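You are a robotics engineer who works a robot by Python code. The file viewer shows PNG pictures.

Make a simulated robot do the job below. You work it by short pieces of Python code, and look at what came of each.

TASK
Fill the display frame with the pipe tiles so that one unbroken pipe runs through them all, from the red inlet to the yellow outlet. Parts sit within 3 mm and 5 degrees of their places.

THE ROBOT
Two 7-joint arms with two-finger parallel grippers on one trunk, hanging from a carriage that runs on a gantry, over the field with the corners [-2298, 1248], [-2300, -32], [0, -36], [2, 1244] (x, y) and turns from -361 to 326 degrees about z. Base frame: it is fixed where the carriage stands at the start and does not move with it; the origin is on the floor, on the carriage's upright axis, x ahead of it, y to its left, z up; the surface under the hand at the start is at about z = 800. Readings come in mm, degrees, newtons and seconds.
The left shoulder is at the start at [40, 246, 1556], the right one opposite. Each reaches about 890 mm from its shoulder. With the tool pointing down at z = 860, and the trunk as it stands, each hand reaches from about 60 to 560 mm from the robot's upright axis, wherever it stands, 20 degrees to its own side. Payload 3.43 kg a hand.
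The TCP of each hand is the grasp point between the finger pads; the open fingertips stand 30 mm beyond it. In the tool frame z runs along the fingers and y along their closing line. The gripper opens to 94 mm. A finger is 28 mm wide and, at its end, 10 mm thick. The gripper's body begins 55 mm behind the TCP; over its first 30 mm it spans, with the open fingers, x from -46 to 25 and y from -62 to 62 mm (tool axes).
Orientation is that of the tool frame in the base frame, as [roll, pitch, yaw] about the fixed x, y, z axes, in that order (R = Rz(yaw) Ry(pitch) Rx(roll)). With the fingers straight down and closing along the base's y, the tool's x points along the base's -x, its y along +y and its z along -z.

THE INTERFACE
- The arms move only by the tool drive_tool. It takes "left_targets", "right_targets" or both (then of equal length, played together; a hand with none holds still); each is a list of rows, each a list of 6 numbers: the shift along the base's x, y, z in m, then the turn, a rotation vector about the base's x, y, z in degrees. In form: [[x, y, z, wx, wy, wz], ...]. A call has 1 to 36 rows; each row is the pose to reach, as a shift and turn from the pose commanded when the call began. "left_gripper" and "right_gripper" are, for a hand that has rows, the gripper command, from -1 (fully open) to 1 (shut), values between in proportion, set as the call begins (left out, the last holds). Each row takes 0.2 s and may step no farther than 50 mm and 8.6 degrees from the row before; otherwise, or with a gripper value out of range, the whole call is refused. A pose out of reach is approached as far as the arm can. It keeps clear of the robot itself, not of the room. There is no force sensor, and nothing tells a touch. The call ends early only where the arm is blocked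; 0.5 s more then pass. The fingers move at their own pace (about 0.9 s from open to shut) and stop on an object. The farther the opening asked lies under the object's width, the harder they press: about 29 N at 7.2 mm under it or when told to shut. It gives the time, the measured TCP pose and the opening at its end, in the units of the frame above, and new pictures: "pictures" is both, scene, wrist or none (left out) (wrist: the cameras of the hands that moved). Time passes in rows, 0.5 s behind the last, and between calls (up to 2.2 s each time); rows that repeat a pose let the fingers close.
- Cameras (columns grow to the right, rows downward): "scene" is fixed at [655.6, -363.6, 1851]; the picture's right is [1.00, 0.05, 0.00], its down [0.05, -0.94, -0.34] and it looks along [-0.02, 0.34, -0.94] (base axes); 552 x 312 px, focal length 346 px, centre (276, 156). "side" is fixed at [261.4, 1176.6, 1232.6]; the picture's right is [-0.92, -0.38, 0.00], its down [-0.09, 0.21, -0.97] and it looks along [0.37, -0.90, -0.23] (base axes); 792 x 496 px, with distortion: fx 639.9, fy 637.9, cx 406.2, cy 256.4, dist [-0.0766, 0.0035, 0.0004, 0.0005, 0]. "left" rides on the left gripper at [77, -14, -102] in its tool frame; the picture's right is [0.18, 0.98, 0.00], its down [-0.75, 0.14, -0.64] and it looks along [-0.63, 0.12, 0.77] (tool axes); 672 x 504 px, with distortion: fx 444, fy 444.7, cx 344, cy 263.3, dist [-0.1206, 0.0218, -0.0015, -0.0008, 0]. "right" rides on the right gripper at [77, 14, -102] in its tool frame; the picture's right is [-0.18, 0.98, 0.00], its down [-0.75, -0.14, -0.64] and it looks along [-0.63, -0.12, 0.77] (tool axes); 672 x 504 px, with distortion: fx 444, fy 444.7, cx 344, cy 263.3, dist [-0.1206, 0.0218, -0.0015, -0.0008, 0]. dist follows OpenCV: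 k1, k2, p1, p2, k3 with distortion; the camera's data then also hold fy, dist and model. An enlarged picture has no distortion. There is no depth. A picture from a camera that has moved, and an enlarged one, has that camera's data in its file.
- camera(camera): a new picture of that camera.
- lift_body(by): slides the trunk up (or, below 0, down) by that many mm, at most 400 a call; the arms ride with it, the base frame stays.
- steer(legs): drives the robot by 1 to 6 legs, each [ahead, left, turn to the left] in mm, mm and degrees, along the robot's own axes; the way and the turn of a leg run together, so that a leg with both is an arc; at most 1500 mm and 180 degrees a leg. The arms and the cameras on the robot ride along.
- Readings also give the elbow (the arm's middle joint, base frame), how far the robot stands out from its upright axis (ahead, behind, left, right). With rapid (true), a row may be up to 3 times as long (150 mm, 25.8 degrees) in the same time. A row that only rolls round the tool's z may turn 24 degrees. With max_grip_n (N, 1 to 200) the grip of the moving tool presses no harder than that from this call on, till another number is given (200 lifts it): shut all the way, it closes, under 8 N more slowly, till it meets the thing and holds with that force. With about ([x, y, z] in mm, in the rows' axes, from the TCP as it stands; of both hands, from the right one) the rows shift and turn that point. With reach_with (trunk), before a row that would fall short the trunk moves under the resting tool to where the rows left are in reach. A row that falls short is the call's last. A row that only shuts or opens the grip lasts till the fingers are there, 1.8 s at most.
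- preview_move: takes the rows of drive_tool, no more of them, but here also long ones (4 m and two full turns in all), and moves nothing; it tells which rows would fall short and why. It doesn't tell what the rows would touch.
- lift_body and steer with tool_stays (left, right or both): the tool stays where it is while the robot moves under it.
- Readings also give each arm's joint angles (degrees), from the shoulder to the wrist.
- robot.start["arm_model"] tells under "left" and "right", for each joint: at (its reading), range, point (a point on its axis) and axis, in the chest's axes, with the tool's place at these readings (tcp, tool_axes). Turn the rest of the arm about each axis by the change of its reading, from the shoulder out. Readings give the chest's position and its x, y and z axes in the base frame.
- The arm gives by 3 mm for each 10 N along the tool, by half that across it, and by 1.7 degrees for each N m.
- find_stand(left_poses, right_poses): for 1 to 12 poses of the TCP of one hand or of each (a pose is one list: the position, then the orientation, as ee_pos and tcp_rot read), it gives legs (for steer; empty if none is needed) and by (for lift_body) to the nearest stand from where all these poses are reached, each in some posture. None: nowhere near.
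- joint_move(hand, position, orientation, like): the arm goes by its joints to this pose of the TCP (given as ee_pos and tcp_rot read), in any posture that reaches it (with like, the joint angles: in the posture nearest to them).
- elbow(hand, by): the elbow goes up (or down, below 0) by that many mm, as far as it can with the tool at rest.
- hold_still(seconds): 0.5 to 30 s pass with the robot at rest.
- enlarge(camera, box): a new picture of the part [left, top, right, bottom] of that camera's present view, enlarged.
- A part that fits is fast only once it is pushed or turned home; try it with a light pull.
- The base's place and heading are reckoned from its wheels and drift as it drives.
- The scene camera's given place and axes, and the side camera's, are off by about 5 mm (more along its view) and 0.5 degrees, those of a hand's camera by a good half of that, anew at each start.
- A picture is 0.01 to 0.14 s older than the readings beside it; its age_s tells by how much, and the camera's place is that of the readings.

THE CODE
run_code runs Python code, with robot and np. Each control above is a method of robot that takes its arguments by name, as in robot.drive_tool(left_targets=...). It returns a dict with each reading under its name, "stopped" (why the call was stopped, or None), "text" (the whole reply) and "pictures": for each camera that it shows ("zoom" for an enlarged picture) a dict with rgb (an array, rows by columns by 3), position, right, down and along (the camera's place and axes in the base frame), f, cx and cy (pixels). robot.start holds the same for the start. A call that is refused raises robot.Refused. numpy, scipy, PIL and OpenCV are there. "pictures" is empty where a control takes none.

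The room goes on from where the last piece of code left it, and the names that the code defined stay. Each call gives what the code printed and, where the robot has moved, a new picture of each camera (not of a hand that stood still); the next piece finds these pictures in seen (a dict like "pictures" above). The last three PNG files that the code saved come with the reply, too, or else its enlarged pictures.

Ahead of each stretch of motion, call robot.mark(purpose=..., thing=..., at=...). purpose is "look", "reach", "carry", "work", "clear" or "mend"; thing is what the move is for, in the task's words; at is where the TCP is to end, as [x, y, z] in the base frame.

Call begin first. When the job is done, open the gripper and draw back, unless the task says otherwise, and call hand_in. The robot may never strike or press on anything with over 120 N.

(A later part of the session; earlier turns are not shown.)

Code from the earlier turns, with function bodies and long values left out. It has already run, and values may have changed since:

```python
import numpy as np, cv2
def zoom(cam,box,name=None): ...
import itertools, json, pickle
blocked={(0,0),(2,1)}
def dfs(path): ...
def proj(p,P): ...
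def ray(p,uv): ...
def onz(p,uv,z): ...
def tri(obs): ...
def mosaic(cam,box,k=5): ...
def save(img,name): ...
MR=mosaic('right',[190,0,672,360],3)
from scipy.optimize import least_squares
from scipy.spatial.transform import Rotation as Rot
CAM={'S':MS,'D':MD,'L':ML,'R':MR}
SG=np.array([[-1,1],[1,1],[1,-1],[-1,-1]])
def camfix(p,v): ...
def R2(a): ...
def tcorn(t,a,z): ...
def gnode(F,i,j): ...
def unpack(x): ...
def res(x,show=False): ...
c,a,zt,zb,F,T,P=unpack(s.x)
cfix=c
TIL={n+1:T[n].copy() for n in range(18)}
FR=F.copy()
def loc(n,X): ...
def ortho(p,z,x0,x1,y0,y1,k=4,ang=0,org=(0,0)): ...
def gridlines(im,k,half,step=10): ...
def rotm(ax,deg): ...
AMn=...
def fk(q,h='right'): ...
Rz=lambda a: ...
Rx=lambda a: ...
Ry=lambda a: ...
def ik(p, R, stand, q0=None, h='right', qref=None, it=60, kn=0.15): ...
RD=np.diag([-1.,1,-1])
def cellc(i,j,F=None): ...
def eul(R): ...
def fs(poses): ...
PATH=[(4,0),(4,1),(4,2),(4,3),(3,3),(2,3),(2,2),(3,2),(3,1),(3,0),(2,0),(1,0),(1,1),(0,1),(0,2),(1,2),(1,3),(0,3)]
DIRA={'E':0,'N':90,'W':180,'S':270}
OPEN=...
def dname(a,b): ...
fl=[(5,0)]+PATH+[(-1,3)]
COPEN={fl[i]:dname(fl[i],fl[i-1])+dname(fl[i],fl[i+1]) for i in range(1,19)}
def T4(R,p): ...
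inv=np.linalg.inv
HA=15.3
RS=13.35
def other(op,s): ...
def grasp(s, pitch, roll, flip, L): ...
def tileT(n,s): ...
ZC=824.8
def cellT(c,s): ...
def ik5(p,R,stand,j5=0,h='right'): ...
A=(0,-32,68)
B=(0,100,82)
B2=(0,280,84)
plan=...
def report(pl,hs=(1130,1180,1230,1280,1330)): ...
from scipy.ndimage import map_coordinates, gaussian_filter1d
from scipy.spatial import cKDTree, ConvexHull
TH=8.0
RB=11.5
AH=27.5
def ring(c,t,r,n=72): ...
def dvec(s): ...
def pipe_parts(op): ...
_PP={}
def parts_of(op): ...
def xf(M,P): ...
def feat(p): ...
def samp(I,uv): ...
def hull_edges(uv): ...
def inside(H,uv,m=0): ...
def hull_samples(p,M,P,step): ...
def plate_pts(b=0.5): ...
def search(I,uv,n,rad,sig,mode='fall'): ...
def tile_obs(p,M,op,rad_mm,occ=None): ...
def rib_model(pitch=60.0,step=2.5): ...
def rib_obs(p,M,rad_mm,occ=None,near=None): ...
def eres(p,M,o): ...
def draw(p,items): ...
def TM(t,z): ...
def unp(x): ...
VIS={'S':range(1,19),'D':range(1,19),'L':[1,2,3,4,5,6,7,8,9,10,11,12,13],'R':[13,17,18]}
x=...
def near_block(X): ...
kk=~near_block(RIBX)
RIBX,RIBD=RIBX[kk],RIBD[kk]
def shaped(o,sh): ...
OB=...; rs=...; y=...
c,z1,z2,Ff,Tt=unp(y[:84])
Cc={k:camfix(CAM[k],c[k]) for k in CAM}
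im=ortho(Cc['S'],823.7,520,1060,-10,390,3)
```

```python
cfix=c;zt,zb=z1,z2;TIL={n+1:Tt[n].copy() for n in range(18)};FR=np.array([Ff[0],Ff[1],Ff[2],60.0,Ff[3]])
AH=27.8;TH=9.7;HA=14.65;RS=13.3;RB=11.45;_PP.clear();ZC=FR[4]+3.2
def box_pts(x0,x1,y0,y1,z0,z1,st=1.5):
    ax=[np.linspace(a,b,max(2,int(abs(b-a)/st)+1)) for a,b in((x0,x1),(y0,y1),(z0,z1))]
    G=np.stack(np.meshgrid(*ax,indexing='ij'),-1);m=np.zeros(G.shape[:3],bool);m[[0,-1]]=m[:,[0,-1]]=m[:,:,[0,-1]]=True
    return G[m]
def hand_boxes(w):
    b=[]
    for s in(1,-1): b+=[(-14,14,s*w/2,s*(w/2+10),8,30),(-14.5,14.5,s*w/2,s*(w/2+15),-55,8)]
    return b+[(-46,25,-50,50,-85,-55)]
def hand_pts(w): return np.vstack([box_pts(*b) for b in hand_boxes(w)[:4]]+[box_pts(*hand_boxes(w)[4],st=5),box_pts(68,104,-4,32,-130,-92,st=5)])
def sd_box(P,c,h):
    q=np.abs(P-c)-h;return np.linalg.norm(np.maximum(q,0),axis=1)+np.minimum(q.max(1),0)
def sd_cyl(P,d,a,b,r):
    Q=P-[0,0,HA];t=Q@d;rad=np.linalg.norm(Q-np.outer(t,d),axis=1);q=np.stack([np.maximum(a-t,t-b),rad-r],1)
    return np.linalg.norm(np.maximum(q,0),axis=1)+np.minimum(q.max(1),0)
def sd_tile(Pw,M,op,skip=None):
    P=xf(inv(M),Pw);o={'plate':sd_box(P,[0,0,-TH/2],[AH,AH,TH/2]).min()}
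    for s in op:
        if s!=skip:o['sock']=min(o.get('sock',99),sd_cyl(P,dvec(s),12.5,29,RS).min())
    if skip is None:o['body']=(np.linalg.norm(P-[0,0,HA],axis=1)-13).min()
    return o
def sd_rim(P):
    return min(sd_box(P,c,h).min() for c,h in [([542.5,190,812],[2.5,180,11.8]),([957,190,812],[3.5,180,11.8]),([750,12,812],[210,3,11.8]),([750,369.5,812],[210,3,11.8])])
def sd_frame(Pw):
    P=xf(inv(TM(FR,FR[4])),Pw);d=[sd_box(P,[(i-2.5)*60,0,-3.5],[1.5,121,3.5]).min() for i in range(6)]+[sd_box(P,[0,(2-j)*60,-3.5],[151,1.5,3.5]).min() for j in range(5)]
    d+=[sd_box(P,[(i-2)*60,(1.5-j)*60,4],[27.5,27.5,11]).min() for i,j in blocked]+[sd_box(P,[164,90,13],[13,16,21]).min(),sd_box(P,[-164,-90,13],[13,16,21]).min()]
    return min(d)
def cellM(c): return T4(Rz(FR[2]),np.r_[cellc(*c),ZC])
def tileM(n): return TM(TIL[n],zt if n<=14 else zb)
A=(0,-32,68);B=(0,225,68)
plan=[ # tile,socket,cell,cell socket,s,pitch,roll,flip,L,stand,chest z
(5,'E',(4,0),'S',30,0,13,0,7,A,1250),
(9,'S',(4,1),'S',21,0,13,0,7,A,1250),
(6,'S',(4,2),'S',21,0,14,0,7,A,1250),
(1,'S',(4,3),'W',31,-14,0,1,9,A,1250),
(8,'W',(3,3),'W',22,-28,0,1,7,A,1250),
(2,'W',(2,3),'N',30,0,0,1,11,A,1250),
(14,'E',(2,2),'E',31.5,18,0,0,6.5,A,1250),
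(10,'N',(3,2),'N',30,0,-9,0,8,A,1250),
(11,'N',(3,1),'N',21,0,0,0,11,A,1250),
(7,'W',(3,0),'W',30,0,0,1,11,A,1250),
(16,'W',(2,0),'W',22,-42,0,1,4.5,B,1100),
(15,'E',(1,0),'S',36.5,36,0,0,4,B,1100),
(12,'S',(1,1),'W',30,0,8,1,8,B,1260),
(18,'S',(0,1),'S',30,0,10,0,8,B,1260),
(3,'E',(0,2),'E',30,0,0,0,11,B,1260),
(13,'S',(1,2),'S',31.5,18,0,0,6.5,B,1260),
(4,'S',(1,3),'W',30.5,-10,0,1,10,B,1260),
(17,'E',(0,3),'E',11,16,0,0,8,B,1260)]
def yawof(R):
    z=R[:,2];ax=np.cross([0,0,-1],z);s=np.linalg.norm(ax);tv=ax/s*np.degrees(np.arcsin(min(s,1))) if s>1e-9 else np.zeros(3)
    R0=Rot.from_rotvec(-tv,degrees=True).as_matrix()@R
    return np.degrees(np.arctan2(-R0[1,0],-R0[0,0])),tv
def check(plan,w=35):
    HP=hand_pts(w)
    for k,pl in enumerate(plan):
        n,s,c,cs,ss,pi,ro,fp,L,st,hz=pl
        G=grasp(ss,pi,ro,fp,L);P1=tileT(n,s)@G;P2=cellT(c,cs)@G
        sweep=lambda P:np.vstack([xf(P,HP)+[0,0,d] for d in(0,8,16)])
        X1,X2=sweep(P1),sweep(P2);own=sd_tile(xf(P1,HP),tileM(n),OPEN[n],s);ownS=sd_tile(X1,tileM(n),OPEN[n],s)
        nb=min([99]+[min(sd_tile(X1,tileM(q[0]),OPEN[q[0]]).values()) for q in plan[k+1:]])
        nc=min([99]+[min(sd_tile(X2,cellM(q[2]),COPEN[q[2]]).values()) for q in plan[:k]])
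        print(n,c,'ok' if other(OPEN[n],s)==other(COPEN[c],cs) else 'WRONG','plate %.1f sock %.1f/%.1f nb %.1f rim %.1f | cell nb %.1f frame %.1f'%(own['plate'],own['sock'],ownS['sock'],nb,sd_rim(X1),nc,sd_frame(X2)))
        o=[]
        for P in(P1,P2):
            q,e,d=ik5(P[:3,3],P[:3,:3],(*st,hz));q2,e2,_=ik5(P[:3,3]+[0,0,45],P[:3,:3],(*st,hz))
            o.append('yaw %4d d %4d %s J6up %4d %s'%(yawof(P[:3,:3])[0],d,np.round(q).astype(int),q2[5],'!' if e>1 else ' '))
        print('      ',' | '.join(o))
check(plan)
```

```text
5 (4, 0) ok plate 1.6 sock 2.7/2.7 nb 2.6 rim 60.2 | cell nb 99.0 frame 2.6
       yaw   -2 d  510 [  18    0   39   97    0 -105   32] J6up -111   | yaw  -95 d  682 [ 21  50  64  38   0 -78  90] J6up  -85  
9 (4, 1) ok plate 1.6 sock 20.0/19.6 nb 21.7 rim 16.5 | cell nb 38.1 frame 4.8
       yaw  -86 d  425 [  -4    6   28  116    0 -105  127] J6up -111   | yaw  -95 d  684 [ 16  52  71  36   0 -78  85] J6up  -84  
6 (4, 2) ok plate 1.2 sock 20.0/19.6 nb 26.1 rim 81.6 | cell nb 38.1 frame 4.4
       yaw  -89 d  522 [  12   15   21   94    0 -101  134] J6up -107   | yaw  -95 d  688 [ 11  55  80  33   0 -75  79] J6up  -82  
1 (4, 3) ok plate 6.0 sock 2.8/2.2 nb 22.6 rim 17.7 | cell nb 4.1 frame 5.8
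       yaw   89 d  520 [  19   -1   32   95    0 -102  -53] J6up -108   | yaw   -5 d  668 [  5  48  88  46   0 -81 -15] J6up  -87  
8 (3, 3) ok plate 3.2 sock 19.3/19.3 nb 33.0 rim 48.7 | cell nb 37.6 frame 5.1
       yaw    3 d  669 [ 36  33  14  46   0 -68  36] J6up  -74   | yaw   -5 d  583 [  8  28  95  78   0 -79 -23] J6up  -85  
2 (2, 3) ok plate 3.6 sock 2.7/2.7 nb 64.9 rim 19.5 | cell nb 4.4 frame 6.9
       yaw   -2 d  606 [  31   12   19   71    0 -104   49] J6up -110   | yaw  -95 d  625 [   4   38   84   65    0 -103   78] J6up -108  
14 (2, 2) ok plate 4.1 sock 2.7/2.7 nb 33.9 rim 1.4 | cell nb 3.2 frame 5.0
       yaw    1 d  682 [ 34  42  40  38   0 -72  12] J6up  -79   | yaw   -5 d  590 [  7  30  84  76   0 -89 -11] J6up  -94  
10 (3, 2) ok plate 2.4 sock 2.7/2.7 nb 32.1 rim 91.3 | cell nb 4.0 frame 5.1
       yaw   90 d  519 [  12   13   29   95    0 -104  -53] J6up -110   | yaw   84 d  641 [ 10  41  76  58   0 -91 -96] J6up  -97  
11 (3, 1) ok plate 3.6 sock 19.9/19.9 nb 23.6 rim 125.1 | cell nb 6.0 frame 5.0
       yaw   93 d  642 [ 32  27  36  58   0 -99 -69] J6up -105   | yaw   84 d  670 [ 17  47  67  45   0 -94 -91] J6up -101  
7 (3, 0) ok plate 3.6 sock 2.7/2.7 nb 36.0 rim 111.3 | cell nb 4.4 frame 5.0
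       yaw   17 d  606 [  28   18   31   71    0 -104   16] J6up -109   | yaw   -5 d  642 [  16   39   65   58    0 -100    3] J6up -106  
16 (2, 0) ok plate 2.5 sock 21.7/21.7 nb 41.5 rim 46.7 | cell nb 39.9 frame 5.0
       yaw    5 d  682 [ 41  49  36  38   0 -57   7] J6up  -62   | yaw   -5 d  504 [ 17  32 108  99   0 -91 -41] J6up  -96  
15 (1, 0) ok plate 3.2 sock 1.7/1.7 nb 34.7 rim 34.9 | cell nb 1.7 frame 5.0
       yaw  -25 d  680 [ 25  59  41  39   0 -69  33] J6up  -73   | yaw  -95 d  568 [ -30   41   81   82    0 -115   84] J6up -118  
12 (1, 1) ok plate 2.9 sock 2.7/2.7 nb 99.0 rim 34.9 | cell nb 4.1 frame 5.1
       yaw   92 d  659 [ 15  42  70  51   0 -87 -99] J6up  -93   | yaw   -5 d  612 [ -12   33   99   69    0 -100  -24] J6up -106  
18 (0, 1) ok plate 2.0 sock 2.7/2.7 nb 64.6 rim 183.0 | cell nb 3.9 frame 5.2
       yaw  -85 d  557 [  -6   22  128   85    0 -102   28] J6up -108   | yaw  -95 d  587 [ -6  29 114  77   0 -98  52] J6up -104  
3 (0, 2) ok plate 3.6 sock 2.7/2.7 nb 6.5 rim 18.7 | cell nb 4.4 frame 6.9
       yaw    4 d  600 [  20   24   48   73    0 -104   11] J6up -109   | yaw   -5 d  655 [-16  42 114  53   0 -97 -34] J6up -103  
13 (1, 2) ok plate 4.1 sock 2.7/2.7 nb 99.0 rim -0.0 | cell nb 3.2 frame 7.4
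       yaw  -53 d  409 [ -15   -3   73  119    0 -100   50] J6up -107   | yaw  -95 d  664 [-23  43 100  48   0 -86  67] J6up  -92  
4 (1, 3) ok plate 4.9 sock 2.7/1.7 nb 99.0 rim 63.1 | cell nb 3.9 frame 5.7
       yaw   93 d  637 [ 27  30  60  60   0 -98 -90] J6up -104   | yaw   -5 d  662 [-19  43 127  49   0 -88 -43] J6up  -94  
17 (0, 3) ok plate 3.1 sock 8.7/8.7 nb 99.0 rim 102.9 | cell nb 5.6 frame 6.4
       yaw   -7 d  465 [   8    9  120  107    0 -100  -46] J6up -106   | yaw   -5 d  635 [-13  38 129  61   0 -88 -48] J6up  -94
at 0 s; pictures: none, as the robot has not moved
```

```python
plan[6]=(14,'E',(2,2),'E',32,22,0,0,5,A,1250)
plan[15]=(13,'S',(1,2),'S',33,26,0,0,3.5,B,1260)
def meas(r,h='right'): return T4(Rot.from_euler('xyz',r[h+'_tcp_rot'],degrees=True).as_matrix(),np.array(r[h+'_ee_pos'],float))
def fromyaw(yaw,tv): return Rot.from_rotvec(tv,degrees=True).as_matrix()@Rz(yaw)@RD
def gcmd(w): return float(1-2*w/94)
def rv(R): return Rot.from_matrix(R).as_rotvec(degrees=True)
def dT(Ma,Mb): return np.r_[Mb[:3,3]-Ma[:3,3],rv(Mb[:3,:3]@Ma[:3,:3].T)]
def torows(poses,P0):
    rows=[];prev=np.zeros(3)
    for P in poses:
        d=dT(P0,P);w=d[3:];n=np.linalg.norm(w)
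        if n>90:
            w2=w*(1-360/n)
            if np.linalg.norm(w2-prev)<np.linalg.norm(w-prev):w=w2
        prev=w;rows.append([float(v) for v in np.r_[d[:3]/1000,w]])
    return rows
def timeparam(dense,v=44,w=7.8,a=16,vend=5):
    p=np.array([P[:3,3] for P in dense]);dl=np.linalg.norm(np.diff(p,axis=0),axis=1)
    da=np.array([np.linalg.norm(rv(b[:3,:3]@a_[:3,:3].T)) for a_,b in zip(dense[:-1],dense[1:])])
    ds=np.maximum(np.maximum(dl,da*v/w),1e-6);s=np.r_[0,np.cumsum(ds)];sm=(s[1:]+s[:-1])/2
    vel=np.minimum(v,np.minimum(np.sqrt(2*a*sm)+3,np.sqrt(2*a*0.7*(s[-1]-sm))+vend*0.3))
    t=np.r_[0,np.cumsum(ds/vel)];n=max(1,int(np.ceil(t[-1])));out=[]
    for tt in np.linspace(0,t[-1],n+1)[1:]:
        i=min(np.searchsorted(t,tt),len(t)-1);f=(tt-t[i-1])/(t[i]-t[i-1]);a_,b=dense[i-1],dense[i]
        out.append(T4(Rot.from_rotvec(f*rv(b[:3,:3]@a_[:3,:3].T),degrees=True).as_matrix()@a_[:3,:3],a_[:3,3]*(1-f)+b[:3,3]*f))
    return out
def arc(p0,p1,z0,z1,zc):
    # straight up to z0, over at zc, straight down from z1; gives points and the progress u of the crossing
    pts=[];us=[];z0=max(z0,p0[2]);z1=max(z1,p1[2])
    for z in np.linspace(p0[2],z0,12)[:-1]: pts.append([p0[0],p0[1],z]);us.append(0)
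    L=np.linalg.norm(p1[:2]-p0[:2]);k=min(0.4,35/max(L,1));za=max(zc,z0);zb_=max(zc,z1)
    bz=lambda a,b,c,t:(1-t)**2*np.array(a)+2*t*(1-t)*np.array(b)+t*t*np.array(c)
    zl=lambda u:za+(zb_-za)*u
    seg=[bz([0,z0],[0,za],[k,zl(k)],t) for t in np.linspace(0,1,30)[:-1]]+[np.array([u,zl(u)]) for u in np.linspace(k,1-k,80)[:-1]]+[bz([1-k,zl(1-k)],[1,zb_],[1,z1],t) for t in np.linspace(0,1,30)]
    for u,z in seg: pts.append([*(p0[:2]*(1-u)+p1[:2]*u),z]);us.append(u)
    for z in np.linspace(z1,p1[2],12)[1:]: pts.append([p1[0],p1[1],z]);us.append(1)
    return np.array(pts),np.array(us)
TIP=np.array([0,0,30.])
def path_free(P0,P1,z0,z1,zc,dyaw=None):
    pts,us=arc(xf(P0,TIP),xf(P1,TIP),z0,z1,zc);y0,t0=yawof(P0[:3,:3]);y1,t1=yawof(P1[:3,:3])
    dy=(y1-y0+180)%360-180
    if dyaw is not None: dy+=360*round((dyaw-dy)/360)
    d=[]
    for p,u in zip(pts,us):
        R=fromyaw(y0+dy*u,t0*(1-u)+t1*u);d.append(T4(R,p-R@TIP))
    return timeparam(d)
def path_carry(P0,P1,H,z0,z1,zc):
    # H: tile in the tool frame; heights are those of the plate top
    A0,A1=P0@H,P1@H;pts,us=arc(A0[:3,3],A1[:3,3],z0,z1,zc);w=rv(A1[:3,:3]@A0[:3,:3].T);Hi=inv(H)
    return timeparam([T4(Rot.from_rotvec(w*u,degrees=True).as_matrix()@A0[:3,:3],p)@Hi for p,u in zip(pts,us)])
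def up(P,d): Q=P.copy();Q[2,3]+=d;return Q
def brief(r):
    print('t',r['t'],'stop',r['stopped'],'pos',r['right_ee_pos'],'rot',r['right_tcp_rot'],'w',r['right_width'],'\n  q',r['right_joint angles'],'elbow',r['right_elbow'],'chest',r['chest position'],r['robot x, y, heading'])
def preview(poses): return robot.preview_move(right_targets=torows(poses,CMD))['text']
def go(poses,grip=None,**kw):
    global CMD,LAST
    a=dict(right_targets=torows(poses,CMD),**kw)
    if grip is not None:a['right_gripper']=grip
    r=robot.drive_tool(**a);LAST=r;CMD=poses[-1].copy();brief(r);print('  rows',len(poses),'meas-cmd',dT(CMD,meas(r)))
    if r['stopped']: print(r['text']);raise RuntimeError('stopped')
    return r
def poses_of(k):
    n,s,c,cs,ss,pi,ro,fp,L,st,hz=plan[k];G=grasp(ss,pi,ro,fp,L);return tileT(n,s)@G,cellT(c,cs)@G
P1,P2=poses_of(0)
robot.mark(purpose='reach',thing='elbow pipe tile for the cell at the red inlet',at=[float(v) for v in P1[:3,3].round()])
r=robot.steer(legs=[[0,-31,0],[0,0,68]]);print(r['text']);LAST=r;CMD=meas(r)
ps=path_free(CMD,up(P1,70),0,0,0);print(len(ps),preview(ps))
```

```text
t: 3.8
left_ee_pos: [22.3, 580.4, 1108.8]
left_tcp_rot: [180.0, 0.0, -112.4]
left_width: 94.0
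left_joint angles: [25.3, -1.9, -2.0, 75.2, -5.0, -100.6, 7.6]
left_elbow: [-134.7, 255.2, 1263.8]
right_ee_pos: [374.8, 407.2, 1067.8]
right_tcp_rot: [180.0, -0.1, -112.3]
right_width: 94.2
right_joint angles: [20.6, -2.5, -7.9, 75.3, 4.3, -96.1, 4.1]
right_elbow: [281.5, 56.4, 1251.3]
trunk travel left (down, up): [-709.0, 72.0]
robot x, y, heading: [-1.0, -30.3, 67.8]
stands out: [619.0, 94.0, 305.0, 306.0]
chest position: [1.2, -30.0, 1556.8]
chest axes: [[0.3794, 0.9252, 0.0], [-0.9252, 0.3794, -0.0001], [-0.0001, 0.0, 1.0]]
12 every row is in reach
at 4 s; pictures: scene, right, left, side
```

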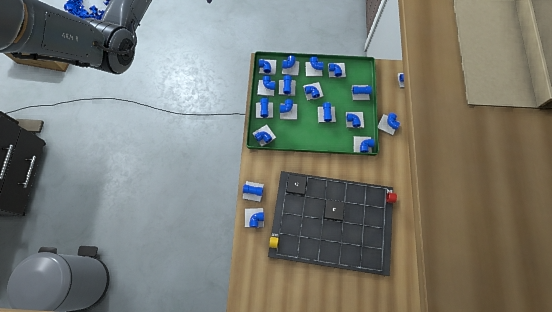

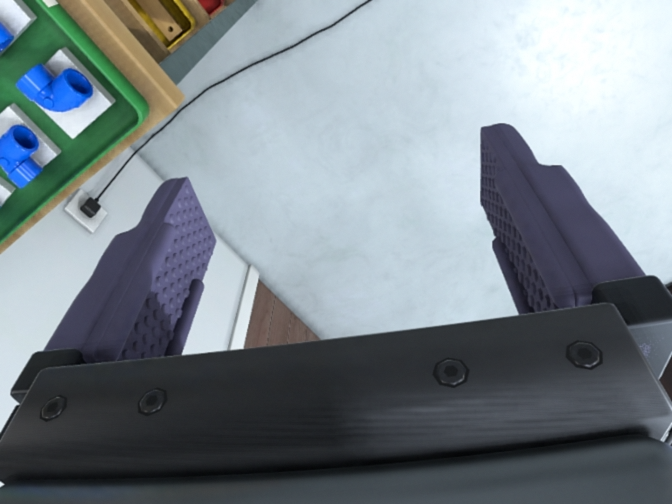

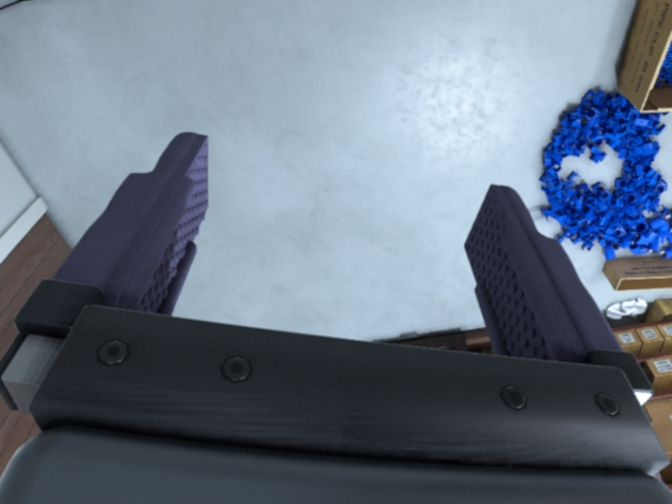

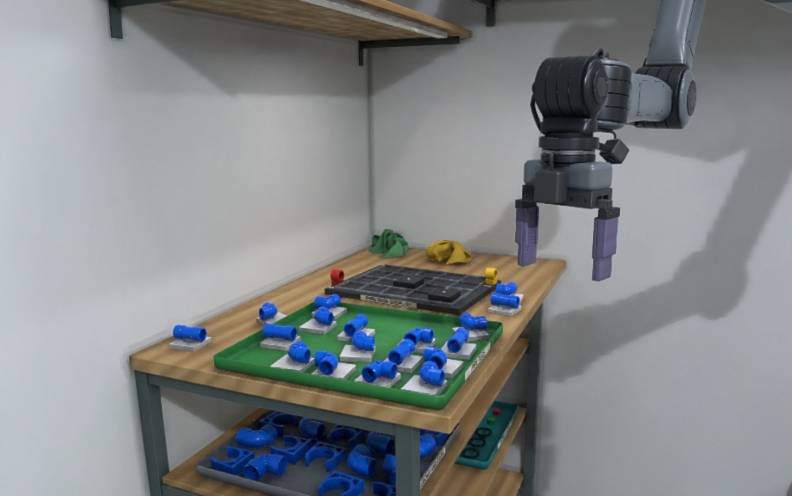

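```python
VIEWS=[]
def handview(k=2.5,box=(0,0,672,345)):
    p=mosaic('right',list(box),k);p['tool']=meas(LAST);p['w']=LAST['right_width'];return p
v1=handview();VIEWS.append(v1)
pS1=camfix(zoom('side',[490,170,650,290]),cfix['D']);pS1['tool']=meas(LAST);save(pS1['rgb'],'a.png')
ps=path_free(CMD,up(P1,60),0,0,0)
r=go(ps,gcmd(35))
```

```text
t 6.7 stop None pos [618.8, 228.5, 911.7] rot [167.1, -0.1, 177.9] w 34.6 
  q [21.9, 1.0, 48.1, 53.7, 8.2, -64.1, 15.4] elbow [324.8, 36.9, 1252.0] chest [1.1, -30.0, 1556.8] [-1.0, -30.3, 67.8]
  rows 12 meas-cmd [-1.13  0.92 -0.17 -0.1   0.1  -0.06]
at 7 s; pictures: scene, right, side, a.png
```

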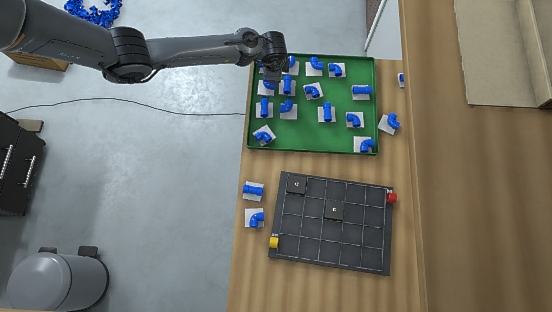

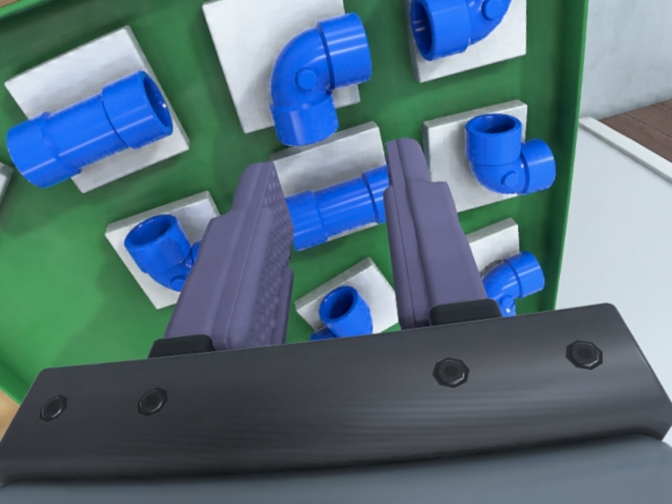

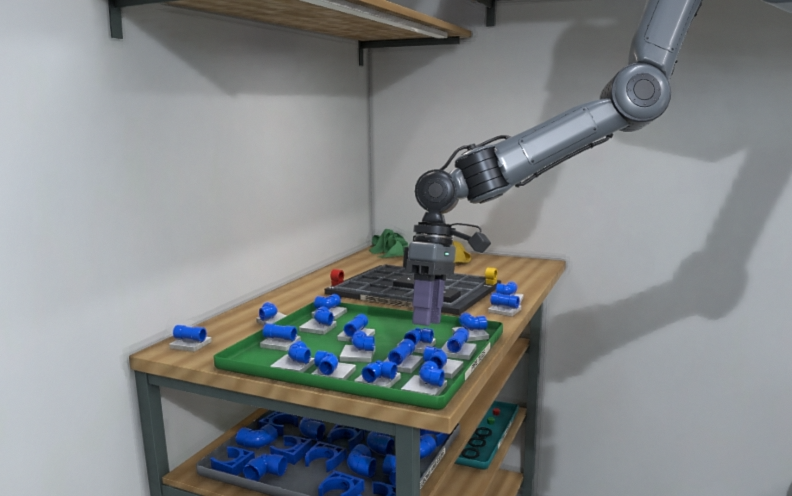

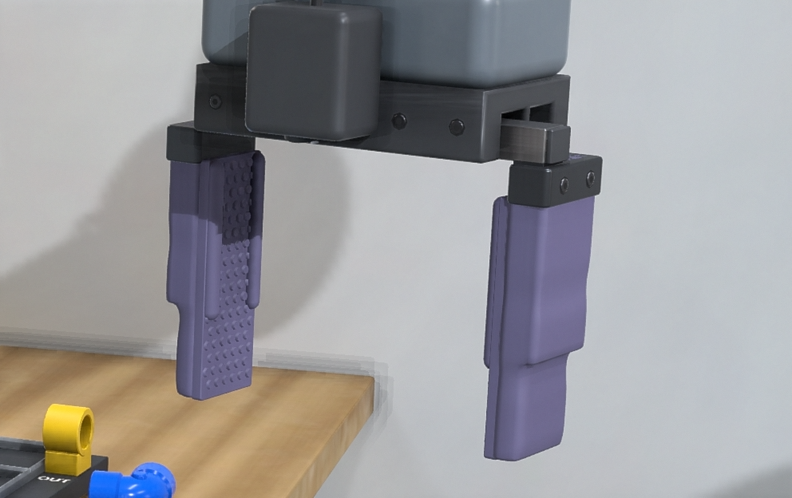

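```python
v2=handview();VIEWS.append(v2)
r=robot.lift_body(by=-306,tool_stays='right');LAST=r;brief(r);print(r['text']);print(dT(CMD,meas(r)))
v3=handview();VIEWS.append(v3);save(v3['rgb'],'a.png')
pS2=camfix(zoom('side',[370,255,500,375]),cfix['D']);pS2['tool']=meas(LAST);save(pS2['rgb'],'b.png')
pT2=camfix(zoom('scene',[240,55,315,105]),cfix['S']);pT2['tool']=meas(LAST);save(pT2['rgb'],'c.png')
```

```text
t 11.8 stop None pos [618.9, 228.5, 911.7] rot [167.0, -0.1, 178.0] w 34.6 
  q [18.1, 6.5, 29.5, 101.9, 16.7, -113.5, 24.6] elbow [343.8, 12.4, 941.1] chest [0.1, -31.5, 1252.0] [-1.0, -30.3, 67.8]
t: 11.8
left_ee_pos: [22.7, 579.6, 802.4]
left_tcp_rot: [180.0, 0.0, -112.4]
left_width: 94.0
left_joint angles: [25.3, -1.9, -1.9, 75.1, -5.3, -100.4, 7.8]
left_elbow: [-134.9, 254.0, 961.1]
right_ee_pos: [618.9, 228.5, 911.7]
right_tcp_rot: [167.0, -0.1, 178.0]
right_width: 34.6
right_joint angles: [18.1, 6.5, 29.5, 101.9, 16.7, -113.5, 24.6]
right_elbow: [343.8, 12.4, 941.1]
trunk travel left (down, up): [-403.0, 378.0]
robot x, y, heading: [-1.0, -30.3, 67.8]
stands out: [619.0, 94.0, 305.0, 547.0]
chest position: [0.1, -31.5, 1252.0]
chest axes: [[0.3792, 0.9253, 0.0001], [-0.9253, 0.3792, 0.0], [-0.0001, 0.0, 1.0]]
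[-1.03  0.92 -0.17  0.    0.1   0.04]
at 12 s; pictures: scene, left, side, a.png, b.png, c.png
```

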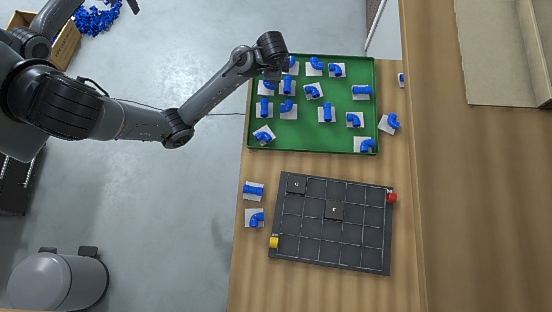

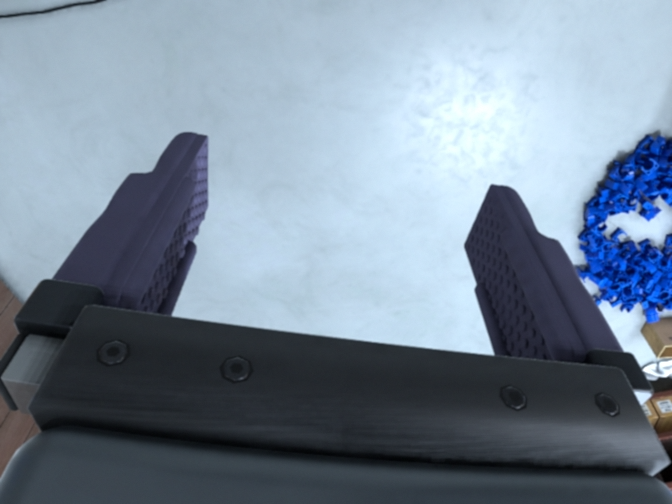

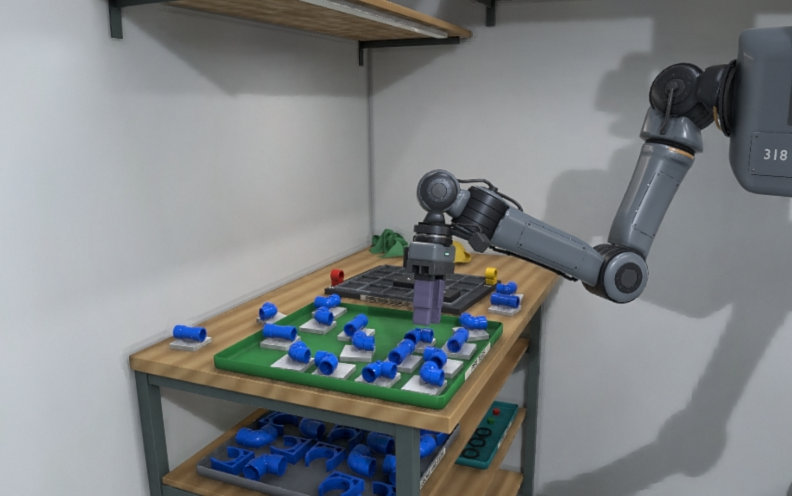

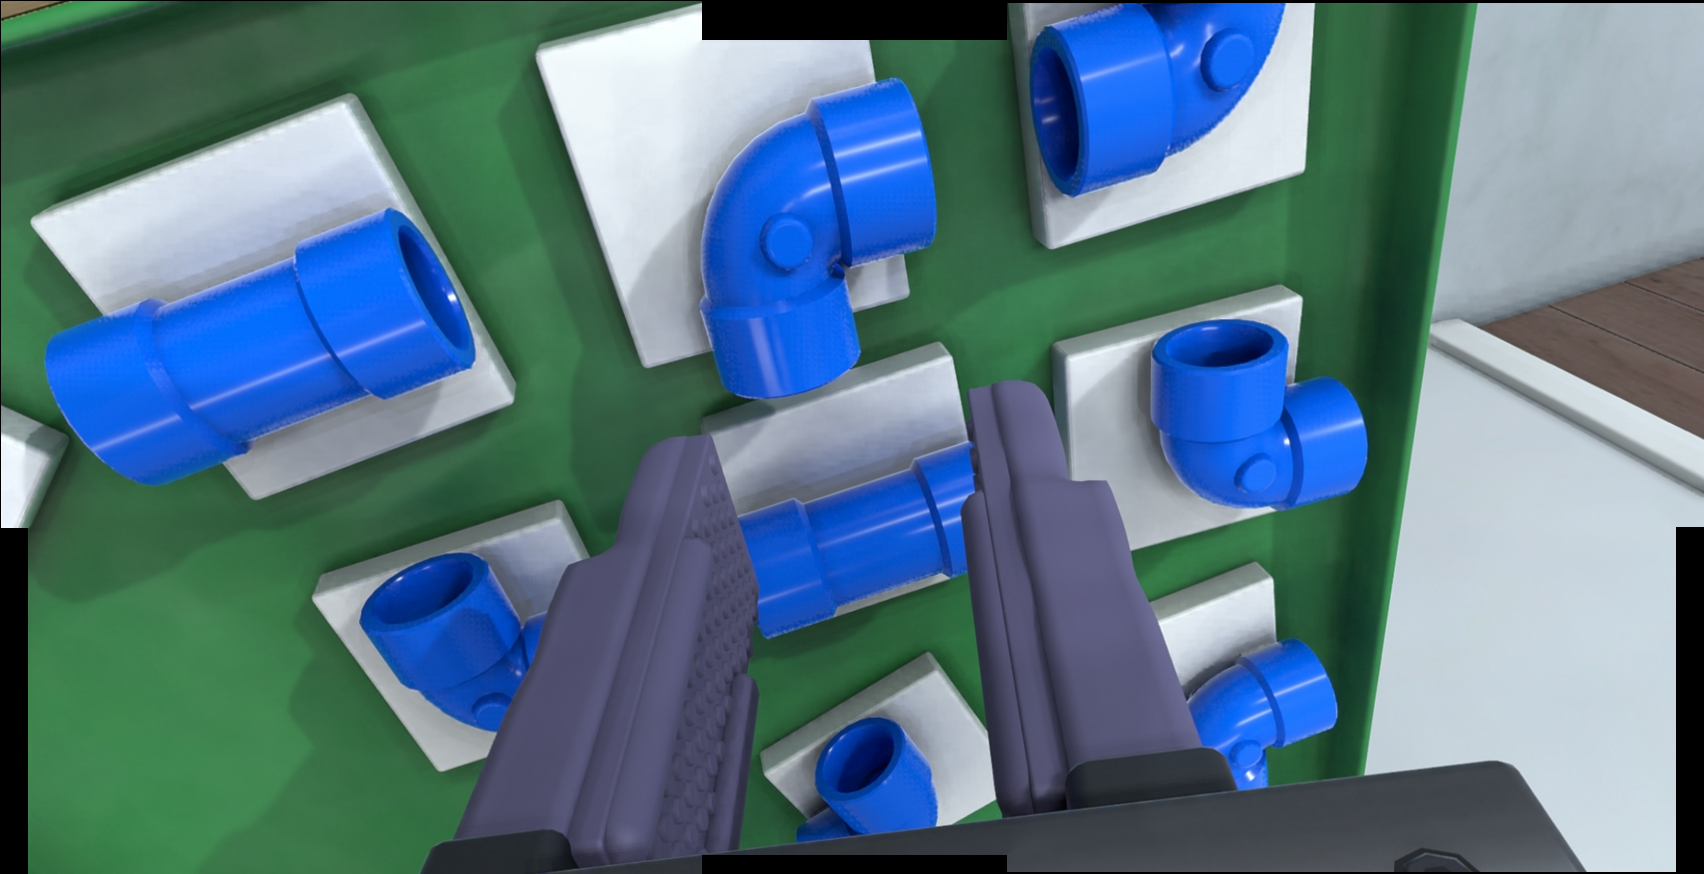

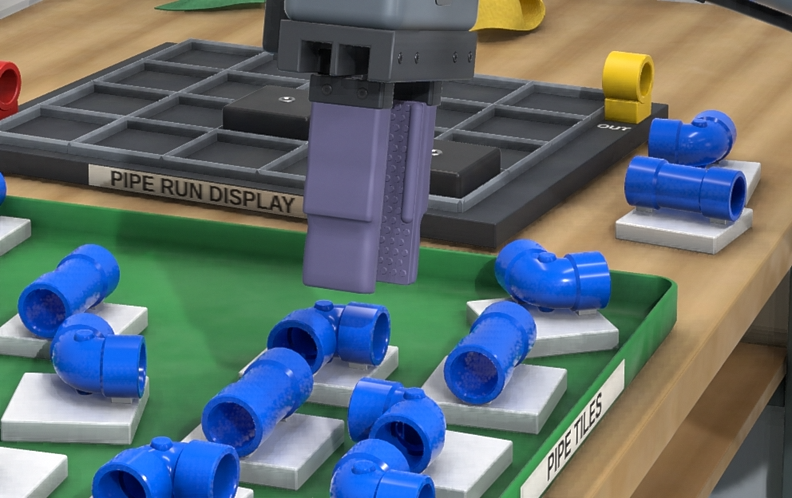

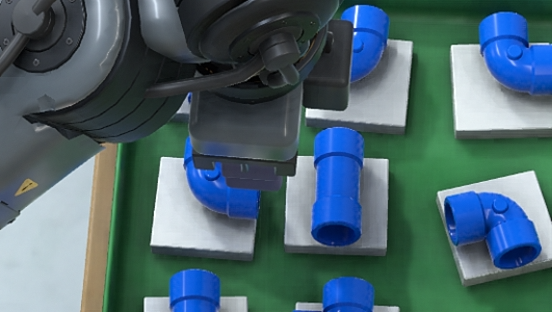

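```python
def camT(p): return T4(Rot.from_matrix(np.stack([p['right'],p['down'],p['along']],1)).as_matrix(),p['position'])
def withT(p,M):
    q=dict(p);q['position']=M[:3,3].copy();q['right'],q['down'],q['along']=M[:3,0].copy(),M[:3,1].copy(),M[:3,2].copy();return q
def vT(v): return T4(Rot.from_rotvec(v[3:6],degrees=True).as_matrix(),v[:3])
def pert(M,v,c=None):
    c=M[:3,3] if c is None else np.asarray(c,float);R=Rot.from_rotvec(v[3:6],degrees=True).as_matrix()
    return T4(R@M[:3,:3],R@(M[:3,3]-c)+c+v[:3])
MR['tool']=meas(robot.start);MR['w']=94.2
for v in [MR]+VIEWS: print(dT(np.eye(4),inv(v['tool'])@camT(v)))
MOUNT0=inv(v3['tool'])@camT(v3)
def hull_of(p,M,P):
    X=xf(M,P);d=(X-p['position'])@p['along'];return ConvexHull(proj(p,X[d>5]))
def occ_hand(p,tool,w):
    o=[]
    for b in hand_boxes(w)[:4]: o.append(hull_of(p,tool,np.array(list(itertools.product(b[0:2],b[2:4],b[4:6])),float)))
    for s in(1,-1): o.append(hull_of(p,tool,np.array(list(itertools.product((-14,14),(s*(w/2-3),s*w/2),(-55,7))),float)))
    o.append(hull_of(p,tool,np.array(list(itertools.product((-46,26),(-62,62),(-85,-55))),float)))
    return o
def locate(p,C0,tiles,frame=False,rads=(5,2.5,1.2,0.8),tool=None,near=None,extra_occ=(),prior=(5,0.5)):
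    feat(p);Cm=C0.copy();cen=xf(C0,np.array([0,0,170.]))
    occ=occ_hand(withT(p,C0),C0@inv(MOUNT),p['w'])+list(extra_occ)
    for rad in rads:
        q=withT(p,Cm);it=[]
        for M,op in tiles:
            dep=(M[:3,3]-q['position'])@q['along']
            if dep<60:continue
            uv=proj(q,M[:3,3]);mg=40*q['f']/dep
            if -mg<uv[0]<p['rgb'].shape[1]+mg and -mg<uv[1]<p['rgb'].shape[0]+mg: it.append((M,tile_obs(q,M,op,rad,occ)))
        if frame:
            oc=occ+[hull_of(q,M,np.vstack([plate_pts()]+[a[::7] for a in parts_of(op)])) for M,op in tiles if (M[:3,3]-q['position'])@q['along']>60]
            it.append((TM(FR,FR[4]),rib_obs(q,TM(FR,FR[4]),rad,oc,near)))
        it=[(M,o) for M,o in it if len(o['X'])]
        f=lambda v:np.concatenate([eres(withT(p,pert(C0,v,cen)),M,o)/0.3 for M,o in it]+[v[:3]/prior[0],v[3:]/prior[1]])
        s=least_squares(f,np.zeros(6) if rad==rads[0] else s.x,loss='soft_l1' if rad>2 else 'cauchy',f_scale=1.0);Cm=pert(C0,s.x,cen)
    return Cm,it,np.median(np.abs(f(s.x)))*0.3
MOUNT=MOUNT0.copy()
alltiles=[(tileM(n),OPEN[n]) for n in range(1,19)]
for v in (MR,v1,v2,v3):
    Cm,it,e=locate(v,camT(v),alltiles,frame=v is MR);v['map']=Cm
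    print(dT(camT(v),Cm),'tool',dT(v['tool'],Cm@inv(MOUNT)),e,sum(len(o['X']) for M,o in it))
def wire(p,tool,w,im=None):
    im=p['rgb'].copy() if im is None else im
    for b in hand_boxes(w)[:4:2]:
        P=np.array(list(itertools.product(b[0:2],b[2:4],b[4:6])),float);uv=proj(p,xf(tool,P))
        for i in range(8):
            for j in range(i):
                if bin(i^j).count('1')==1: cv2.line(im,tuple(np.int32(uv[i].round())),tuple(np.int32(uv[j].round())),(255,255,0),1)
    return im
q=withT(v3,v3['map']);save(wire(q,v3['map']@inv(MOUNT),v3['w'],draw(q,it)),'a.png')
big=lambda p,k:dict(p,rgb=cv2.resize(p['rgb'],None,fx=k,fy=k,interpolation=cv2.INTER_CUBIC),f=p['f']*k,cx=p['cx']*k-0.5,cy=p['cy']*k-0.5)
pS3=camfix(zoom('side',[400,275,466,335]),cfix['D']);pT3=camfix(zoom('scene',[258,72,291,91]),cfix['S'])
save(wire(big(pS3,2),v3['map']@inv(MOUNT),v3['w']),'b.png');save(wire(big(pT3,2),v3['map']@inv(MOUNT),v3['w']),'c.png')
```

```text
[  77.4    15.08 -102.87  -28.82  -35.05   96.11]
[  75.52   15.04 -101.07  -29.01  -35.03   95.98]
[  77.42   14.57 -102.29  -29.01  -34.85   96.15]
[  77.53   14.85 -102.14  -28.95  -35.01   96.1 ]
[ 1.13  1.4  -1.01 -0.16 -0.17  0.16] tool [ 1.49  1.35 -0.07 -0.25 -0.11  0.13] 0.07510113006211701 1211
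[-0.57  0.09  0.35  0.32 -0.03  0.05] tool [-0.03  2.78 -0.26  0.36 -0.07  0.16] 0.09993989033277866 712
[ 2.53  1.32 -1.36 -0.22 -0.23  0.1 ] tool [ 2.96  1.03 -1.03 -0.08 -0.19  0.12] 0.09292657402577321 1522
[ 2.5   1.38 -1.36 -0.24 -0.24  0.1 ] tool [ 2.91  1.09 -1.06 -0.24 -0.24  0.1 ] 0.09067052348377623 1514
at 12 s; pictures: a.png, b.png, c.png
```

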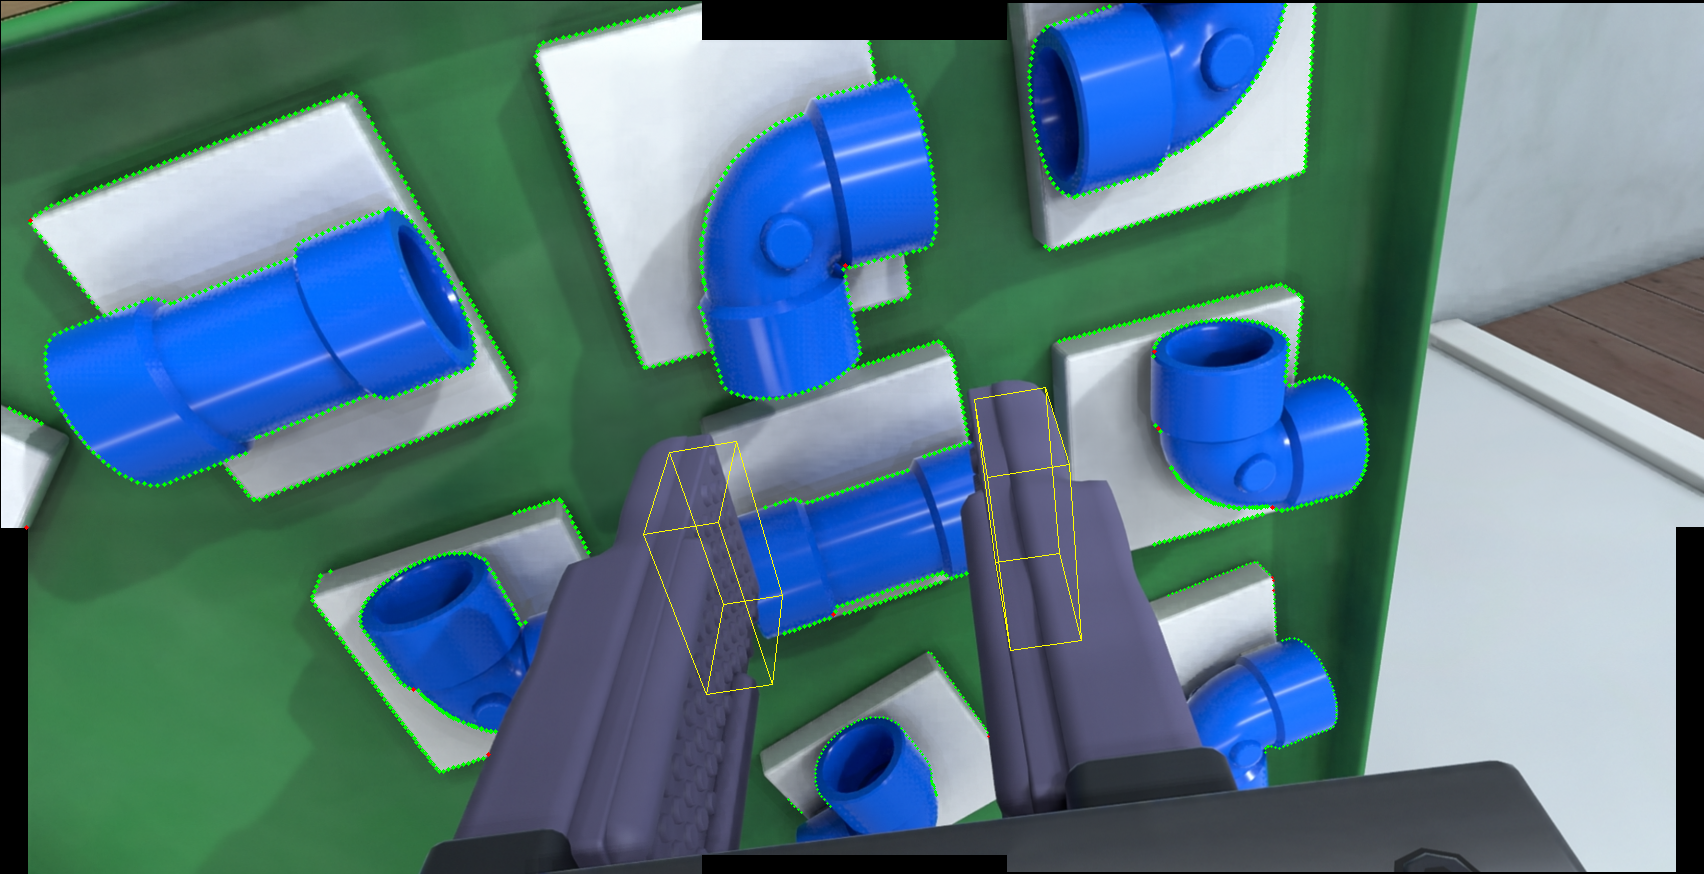

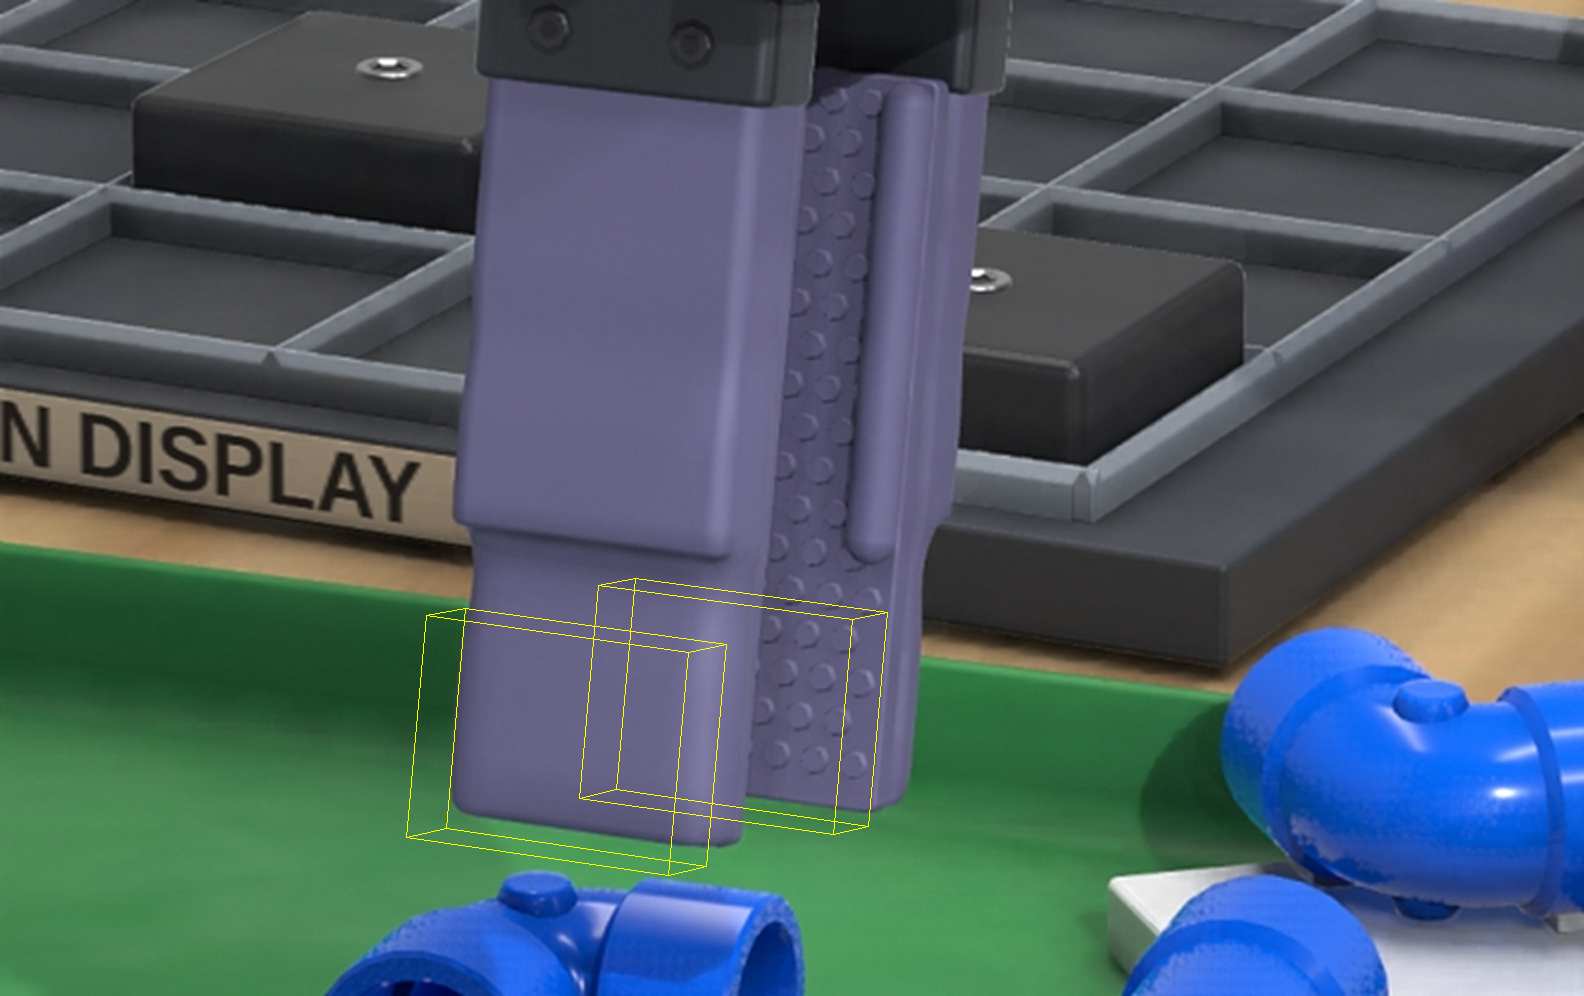

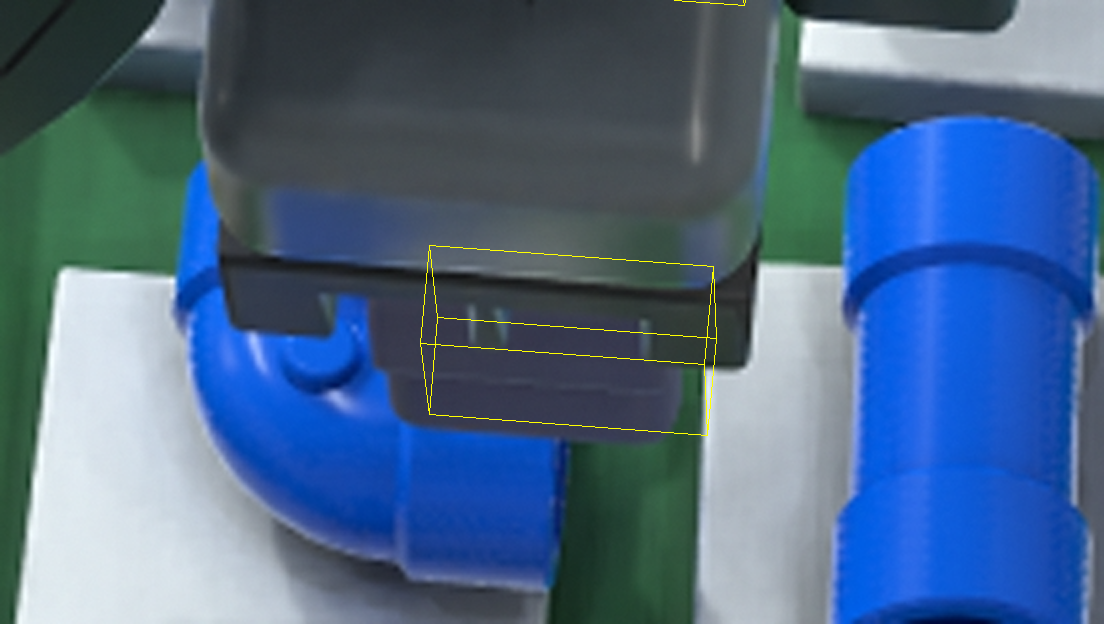

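```python
def finger_pts(w,s,g,t,hx=14,ri=0.7,ro=2.5):
    o=[];a=np.linspace(0,np.pi/2,5)
    for yy,sy,r in((w/2+g,-1,ri),(w/2+g+t,1,ro)):
        for sx in(1,-1):
            for u in a:
                for v in a: o.append([sx*(hx-r+r*np.cos(u)*np.cos(v)),s*(yy-sy*r+sy*r*np.sin(u)*np.cos(v)),30-r+r*np.sin(v),sx,sy])
                o.append([sx*(hx-r+r*np.cos(u)),s*(yy-sy*r+sy*r*np.sin(u)),2,sx,sy])
    return np.array(o)
def search_rgb(p,uv,n,rad,sig):
    ts=np.arange(-rad-3*sig,rad+3*sig+.01,0.5);I=p['rgb'].astype(np.float32)
    g=np.sqrt(sum(gaussian_filter1d(np.nan_to_num(samp(I[...,c],uv[:,None]+ts[None,:,None]*n[:,None])),sig*2,axis=1,order=1)**2 for c in range(3)))
    g=np.where(np.abs(ts)<=rad,g,0);i=g.argmax(1);return uv+ts[i][:,None]*n,(g.max(1)>1.5)&(np.abs(ts[i])<rad-0.6)
def half(p): return dict(p,cx=p['cx']-0.5,cy=p['cy']-0.5)
# views: (picture in the map, camera pose of the hand camera in the map, opening)
FV=[(withT(v3,v3['map']),v3['map'],34.6,(1,-1)),(withT(MR,MR['map']),MR['map'],94.2,(1,)),(withT(v1,v1['map']),v1['map'],94.2,(1,-1)),(half(pS3),v3['map'],34.6,(1,-1)),(half(pT3),v3['map'],34.6,(-1,))]
xm=np.array([2.9,-2.4,-2,0,0,0,1.7,9.0,14.0])
for rad in(1.3,0.8,0.6):
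    ob=[]
    for vi,(p,Cm,w,ss) in enumerate(FV):
        tool=Cm@inv(MOUNT0)@vT(xm[:6]);ppm=p['f']/((tool[:3,3]-p['position'])@p['along'])
        for s in ss:
            P=finger_pts(w,s,*xm[6:]);H,X,N=hull_samples(p,tool,P[:,:3],ppm*0.8);k=X[:,2]>(8 if vi!=4 else 14)
            if vi==3 and s==-1: k&=~inside(ConvexHull(proj(p,xf(tool,finger_pts(w,1,*xm[6:])[:,:3]))),proj(p,xf(tool,X)),ppm)
            X,N=X[k],N[k];e,ok=search_rgb(p,proj(p,xf(tool,X)),N,rad*ppm,0.13*ppm+0.3)
            ob.append((vi,s,w,X[ok],N[ok],e[ok],ppm))
    x_=xm.copy()
    def f(x):
        r=[]
        for vi,s,w,X,N,e,ppm in ob:
            p,Cm=FV[vi][:2];X=X.copy();fr=(np.abs(X[:,1])-w/2-x_[6])/x_[7]
            X[:,1]+=s*((x[6]-x_[6])+fr*(x[7]-x_[7]));X[:,0]*=x[8]/x_[8]
            r.append(((proj(p,xf(Cm@inv(MOUNT0)@vT(x[:6]),X))-e)*N).sum(1)/ppm/0.3)
        return np.concatenate(r+[x[3:6]/0.1])
    xm=least_squares(f,xm,loss='cauchy').x;print(xm,np.median(np.abs(f(xm)))*0.3,[len(o[3]) for o in ob])
ims=[]
for vi in(0,3,4):
    p,Cm,w,ss=FV[vi];im=p['rgb'].copy();tool=Cm@inv(MOUNT0)@vT(xm[:6])
    for s in ss:
        uv=proj(p,xf(tool,finger_pts(w,s,*xm[6:])[:,:3]));cv2.polylines(im,[np.int32(uv[ConvexHull(uv).vertices]*16)],True,(255,255,0),1,cv2.LINE_AA,4)
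    ims.append(im)
save(cv2.resize(ims[0][350:720,580:1130],None,fx=2,fy=2),'a.png');save(ims[1],'b.png');save(ims[2],'c.png')
MOUNT=inv(vT(xm[:6]))@MOUNT0;print(dT(np.eye(4),MOUNT))
for v in (MR,v1,v2,v3): print(dT(v['tool'],v['map']@inv(MOUNT)))
```

```text
[ 3.23 -1.91 -2.44 -0.15  0.06  0.31  0.67 10.51 14.25] 0.12501081188554833 [51, 45, 56, 60, 51, 91, 45, 49]
[ 3.28 -1.82 -2.51 -0.1   0.02  0.31  0.59 10.64 14.16] 0.09439231642660485 [48, 63, 62, 69, 67, 92, 45, 50]
[ 3.3  -1.82 -2.52 -0.11  0.02  0.32  0.59 10.66 14.13] 0.07579731246569145 [41, 63, 58, 69, 66, 92, 45, 45]
[ 74.36  16.45 -99.56 -28.96 -35.    95.75]
[-1.81 -0.47  2.45 -0.14 -0.09 -0.2 ]
[ 0.41 -0.98  2.24  0.38  0.04 -0.17]
[-0.43 -1.19  1.01  0.04 -0.09 -0.19]
[-0.47 -1.13  0.98 -0.12 -0.15 -0.21]
at 12 s; pictures: a.png, b.png, c.png
```

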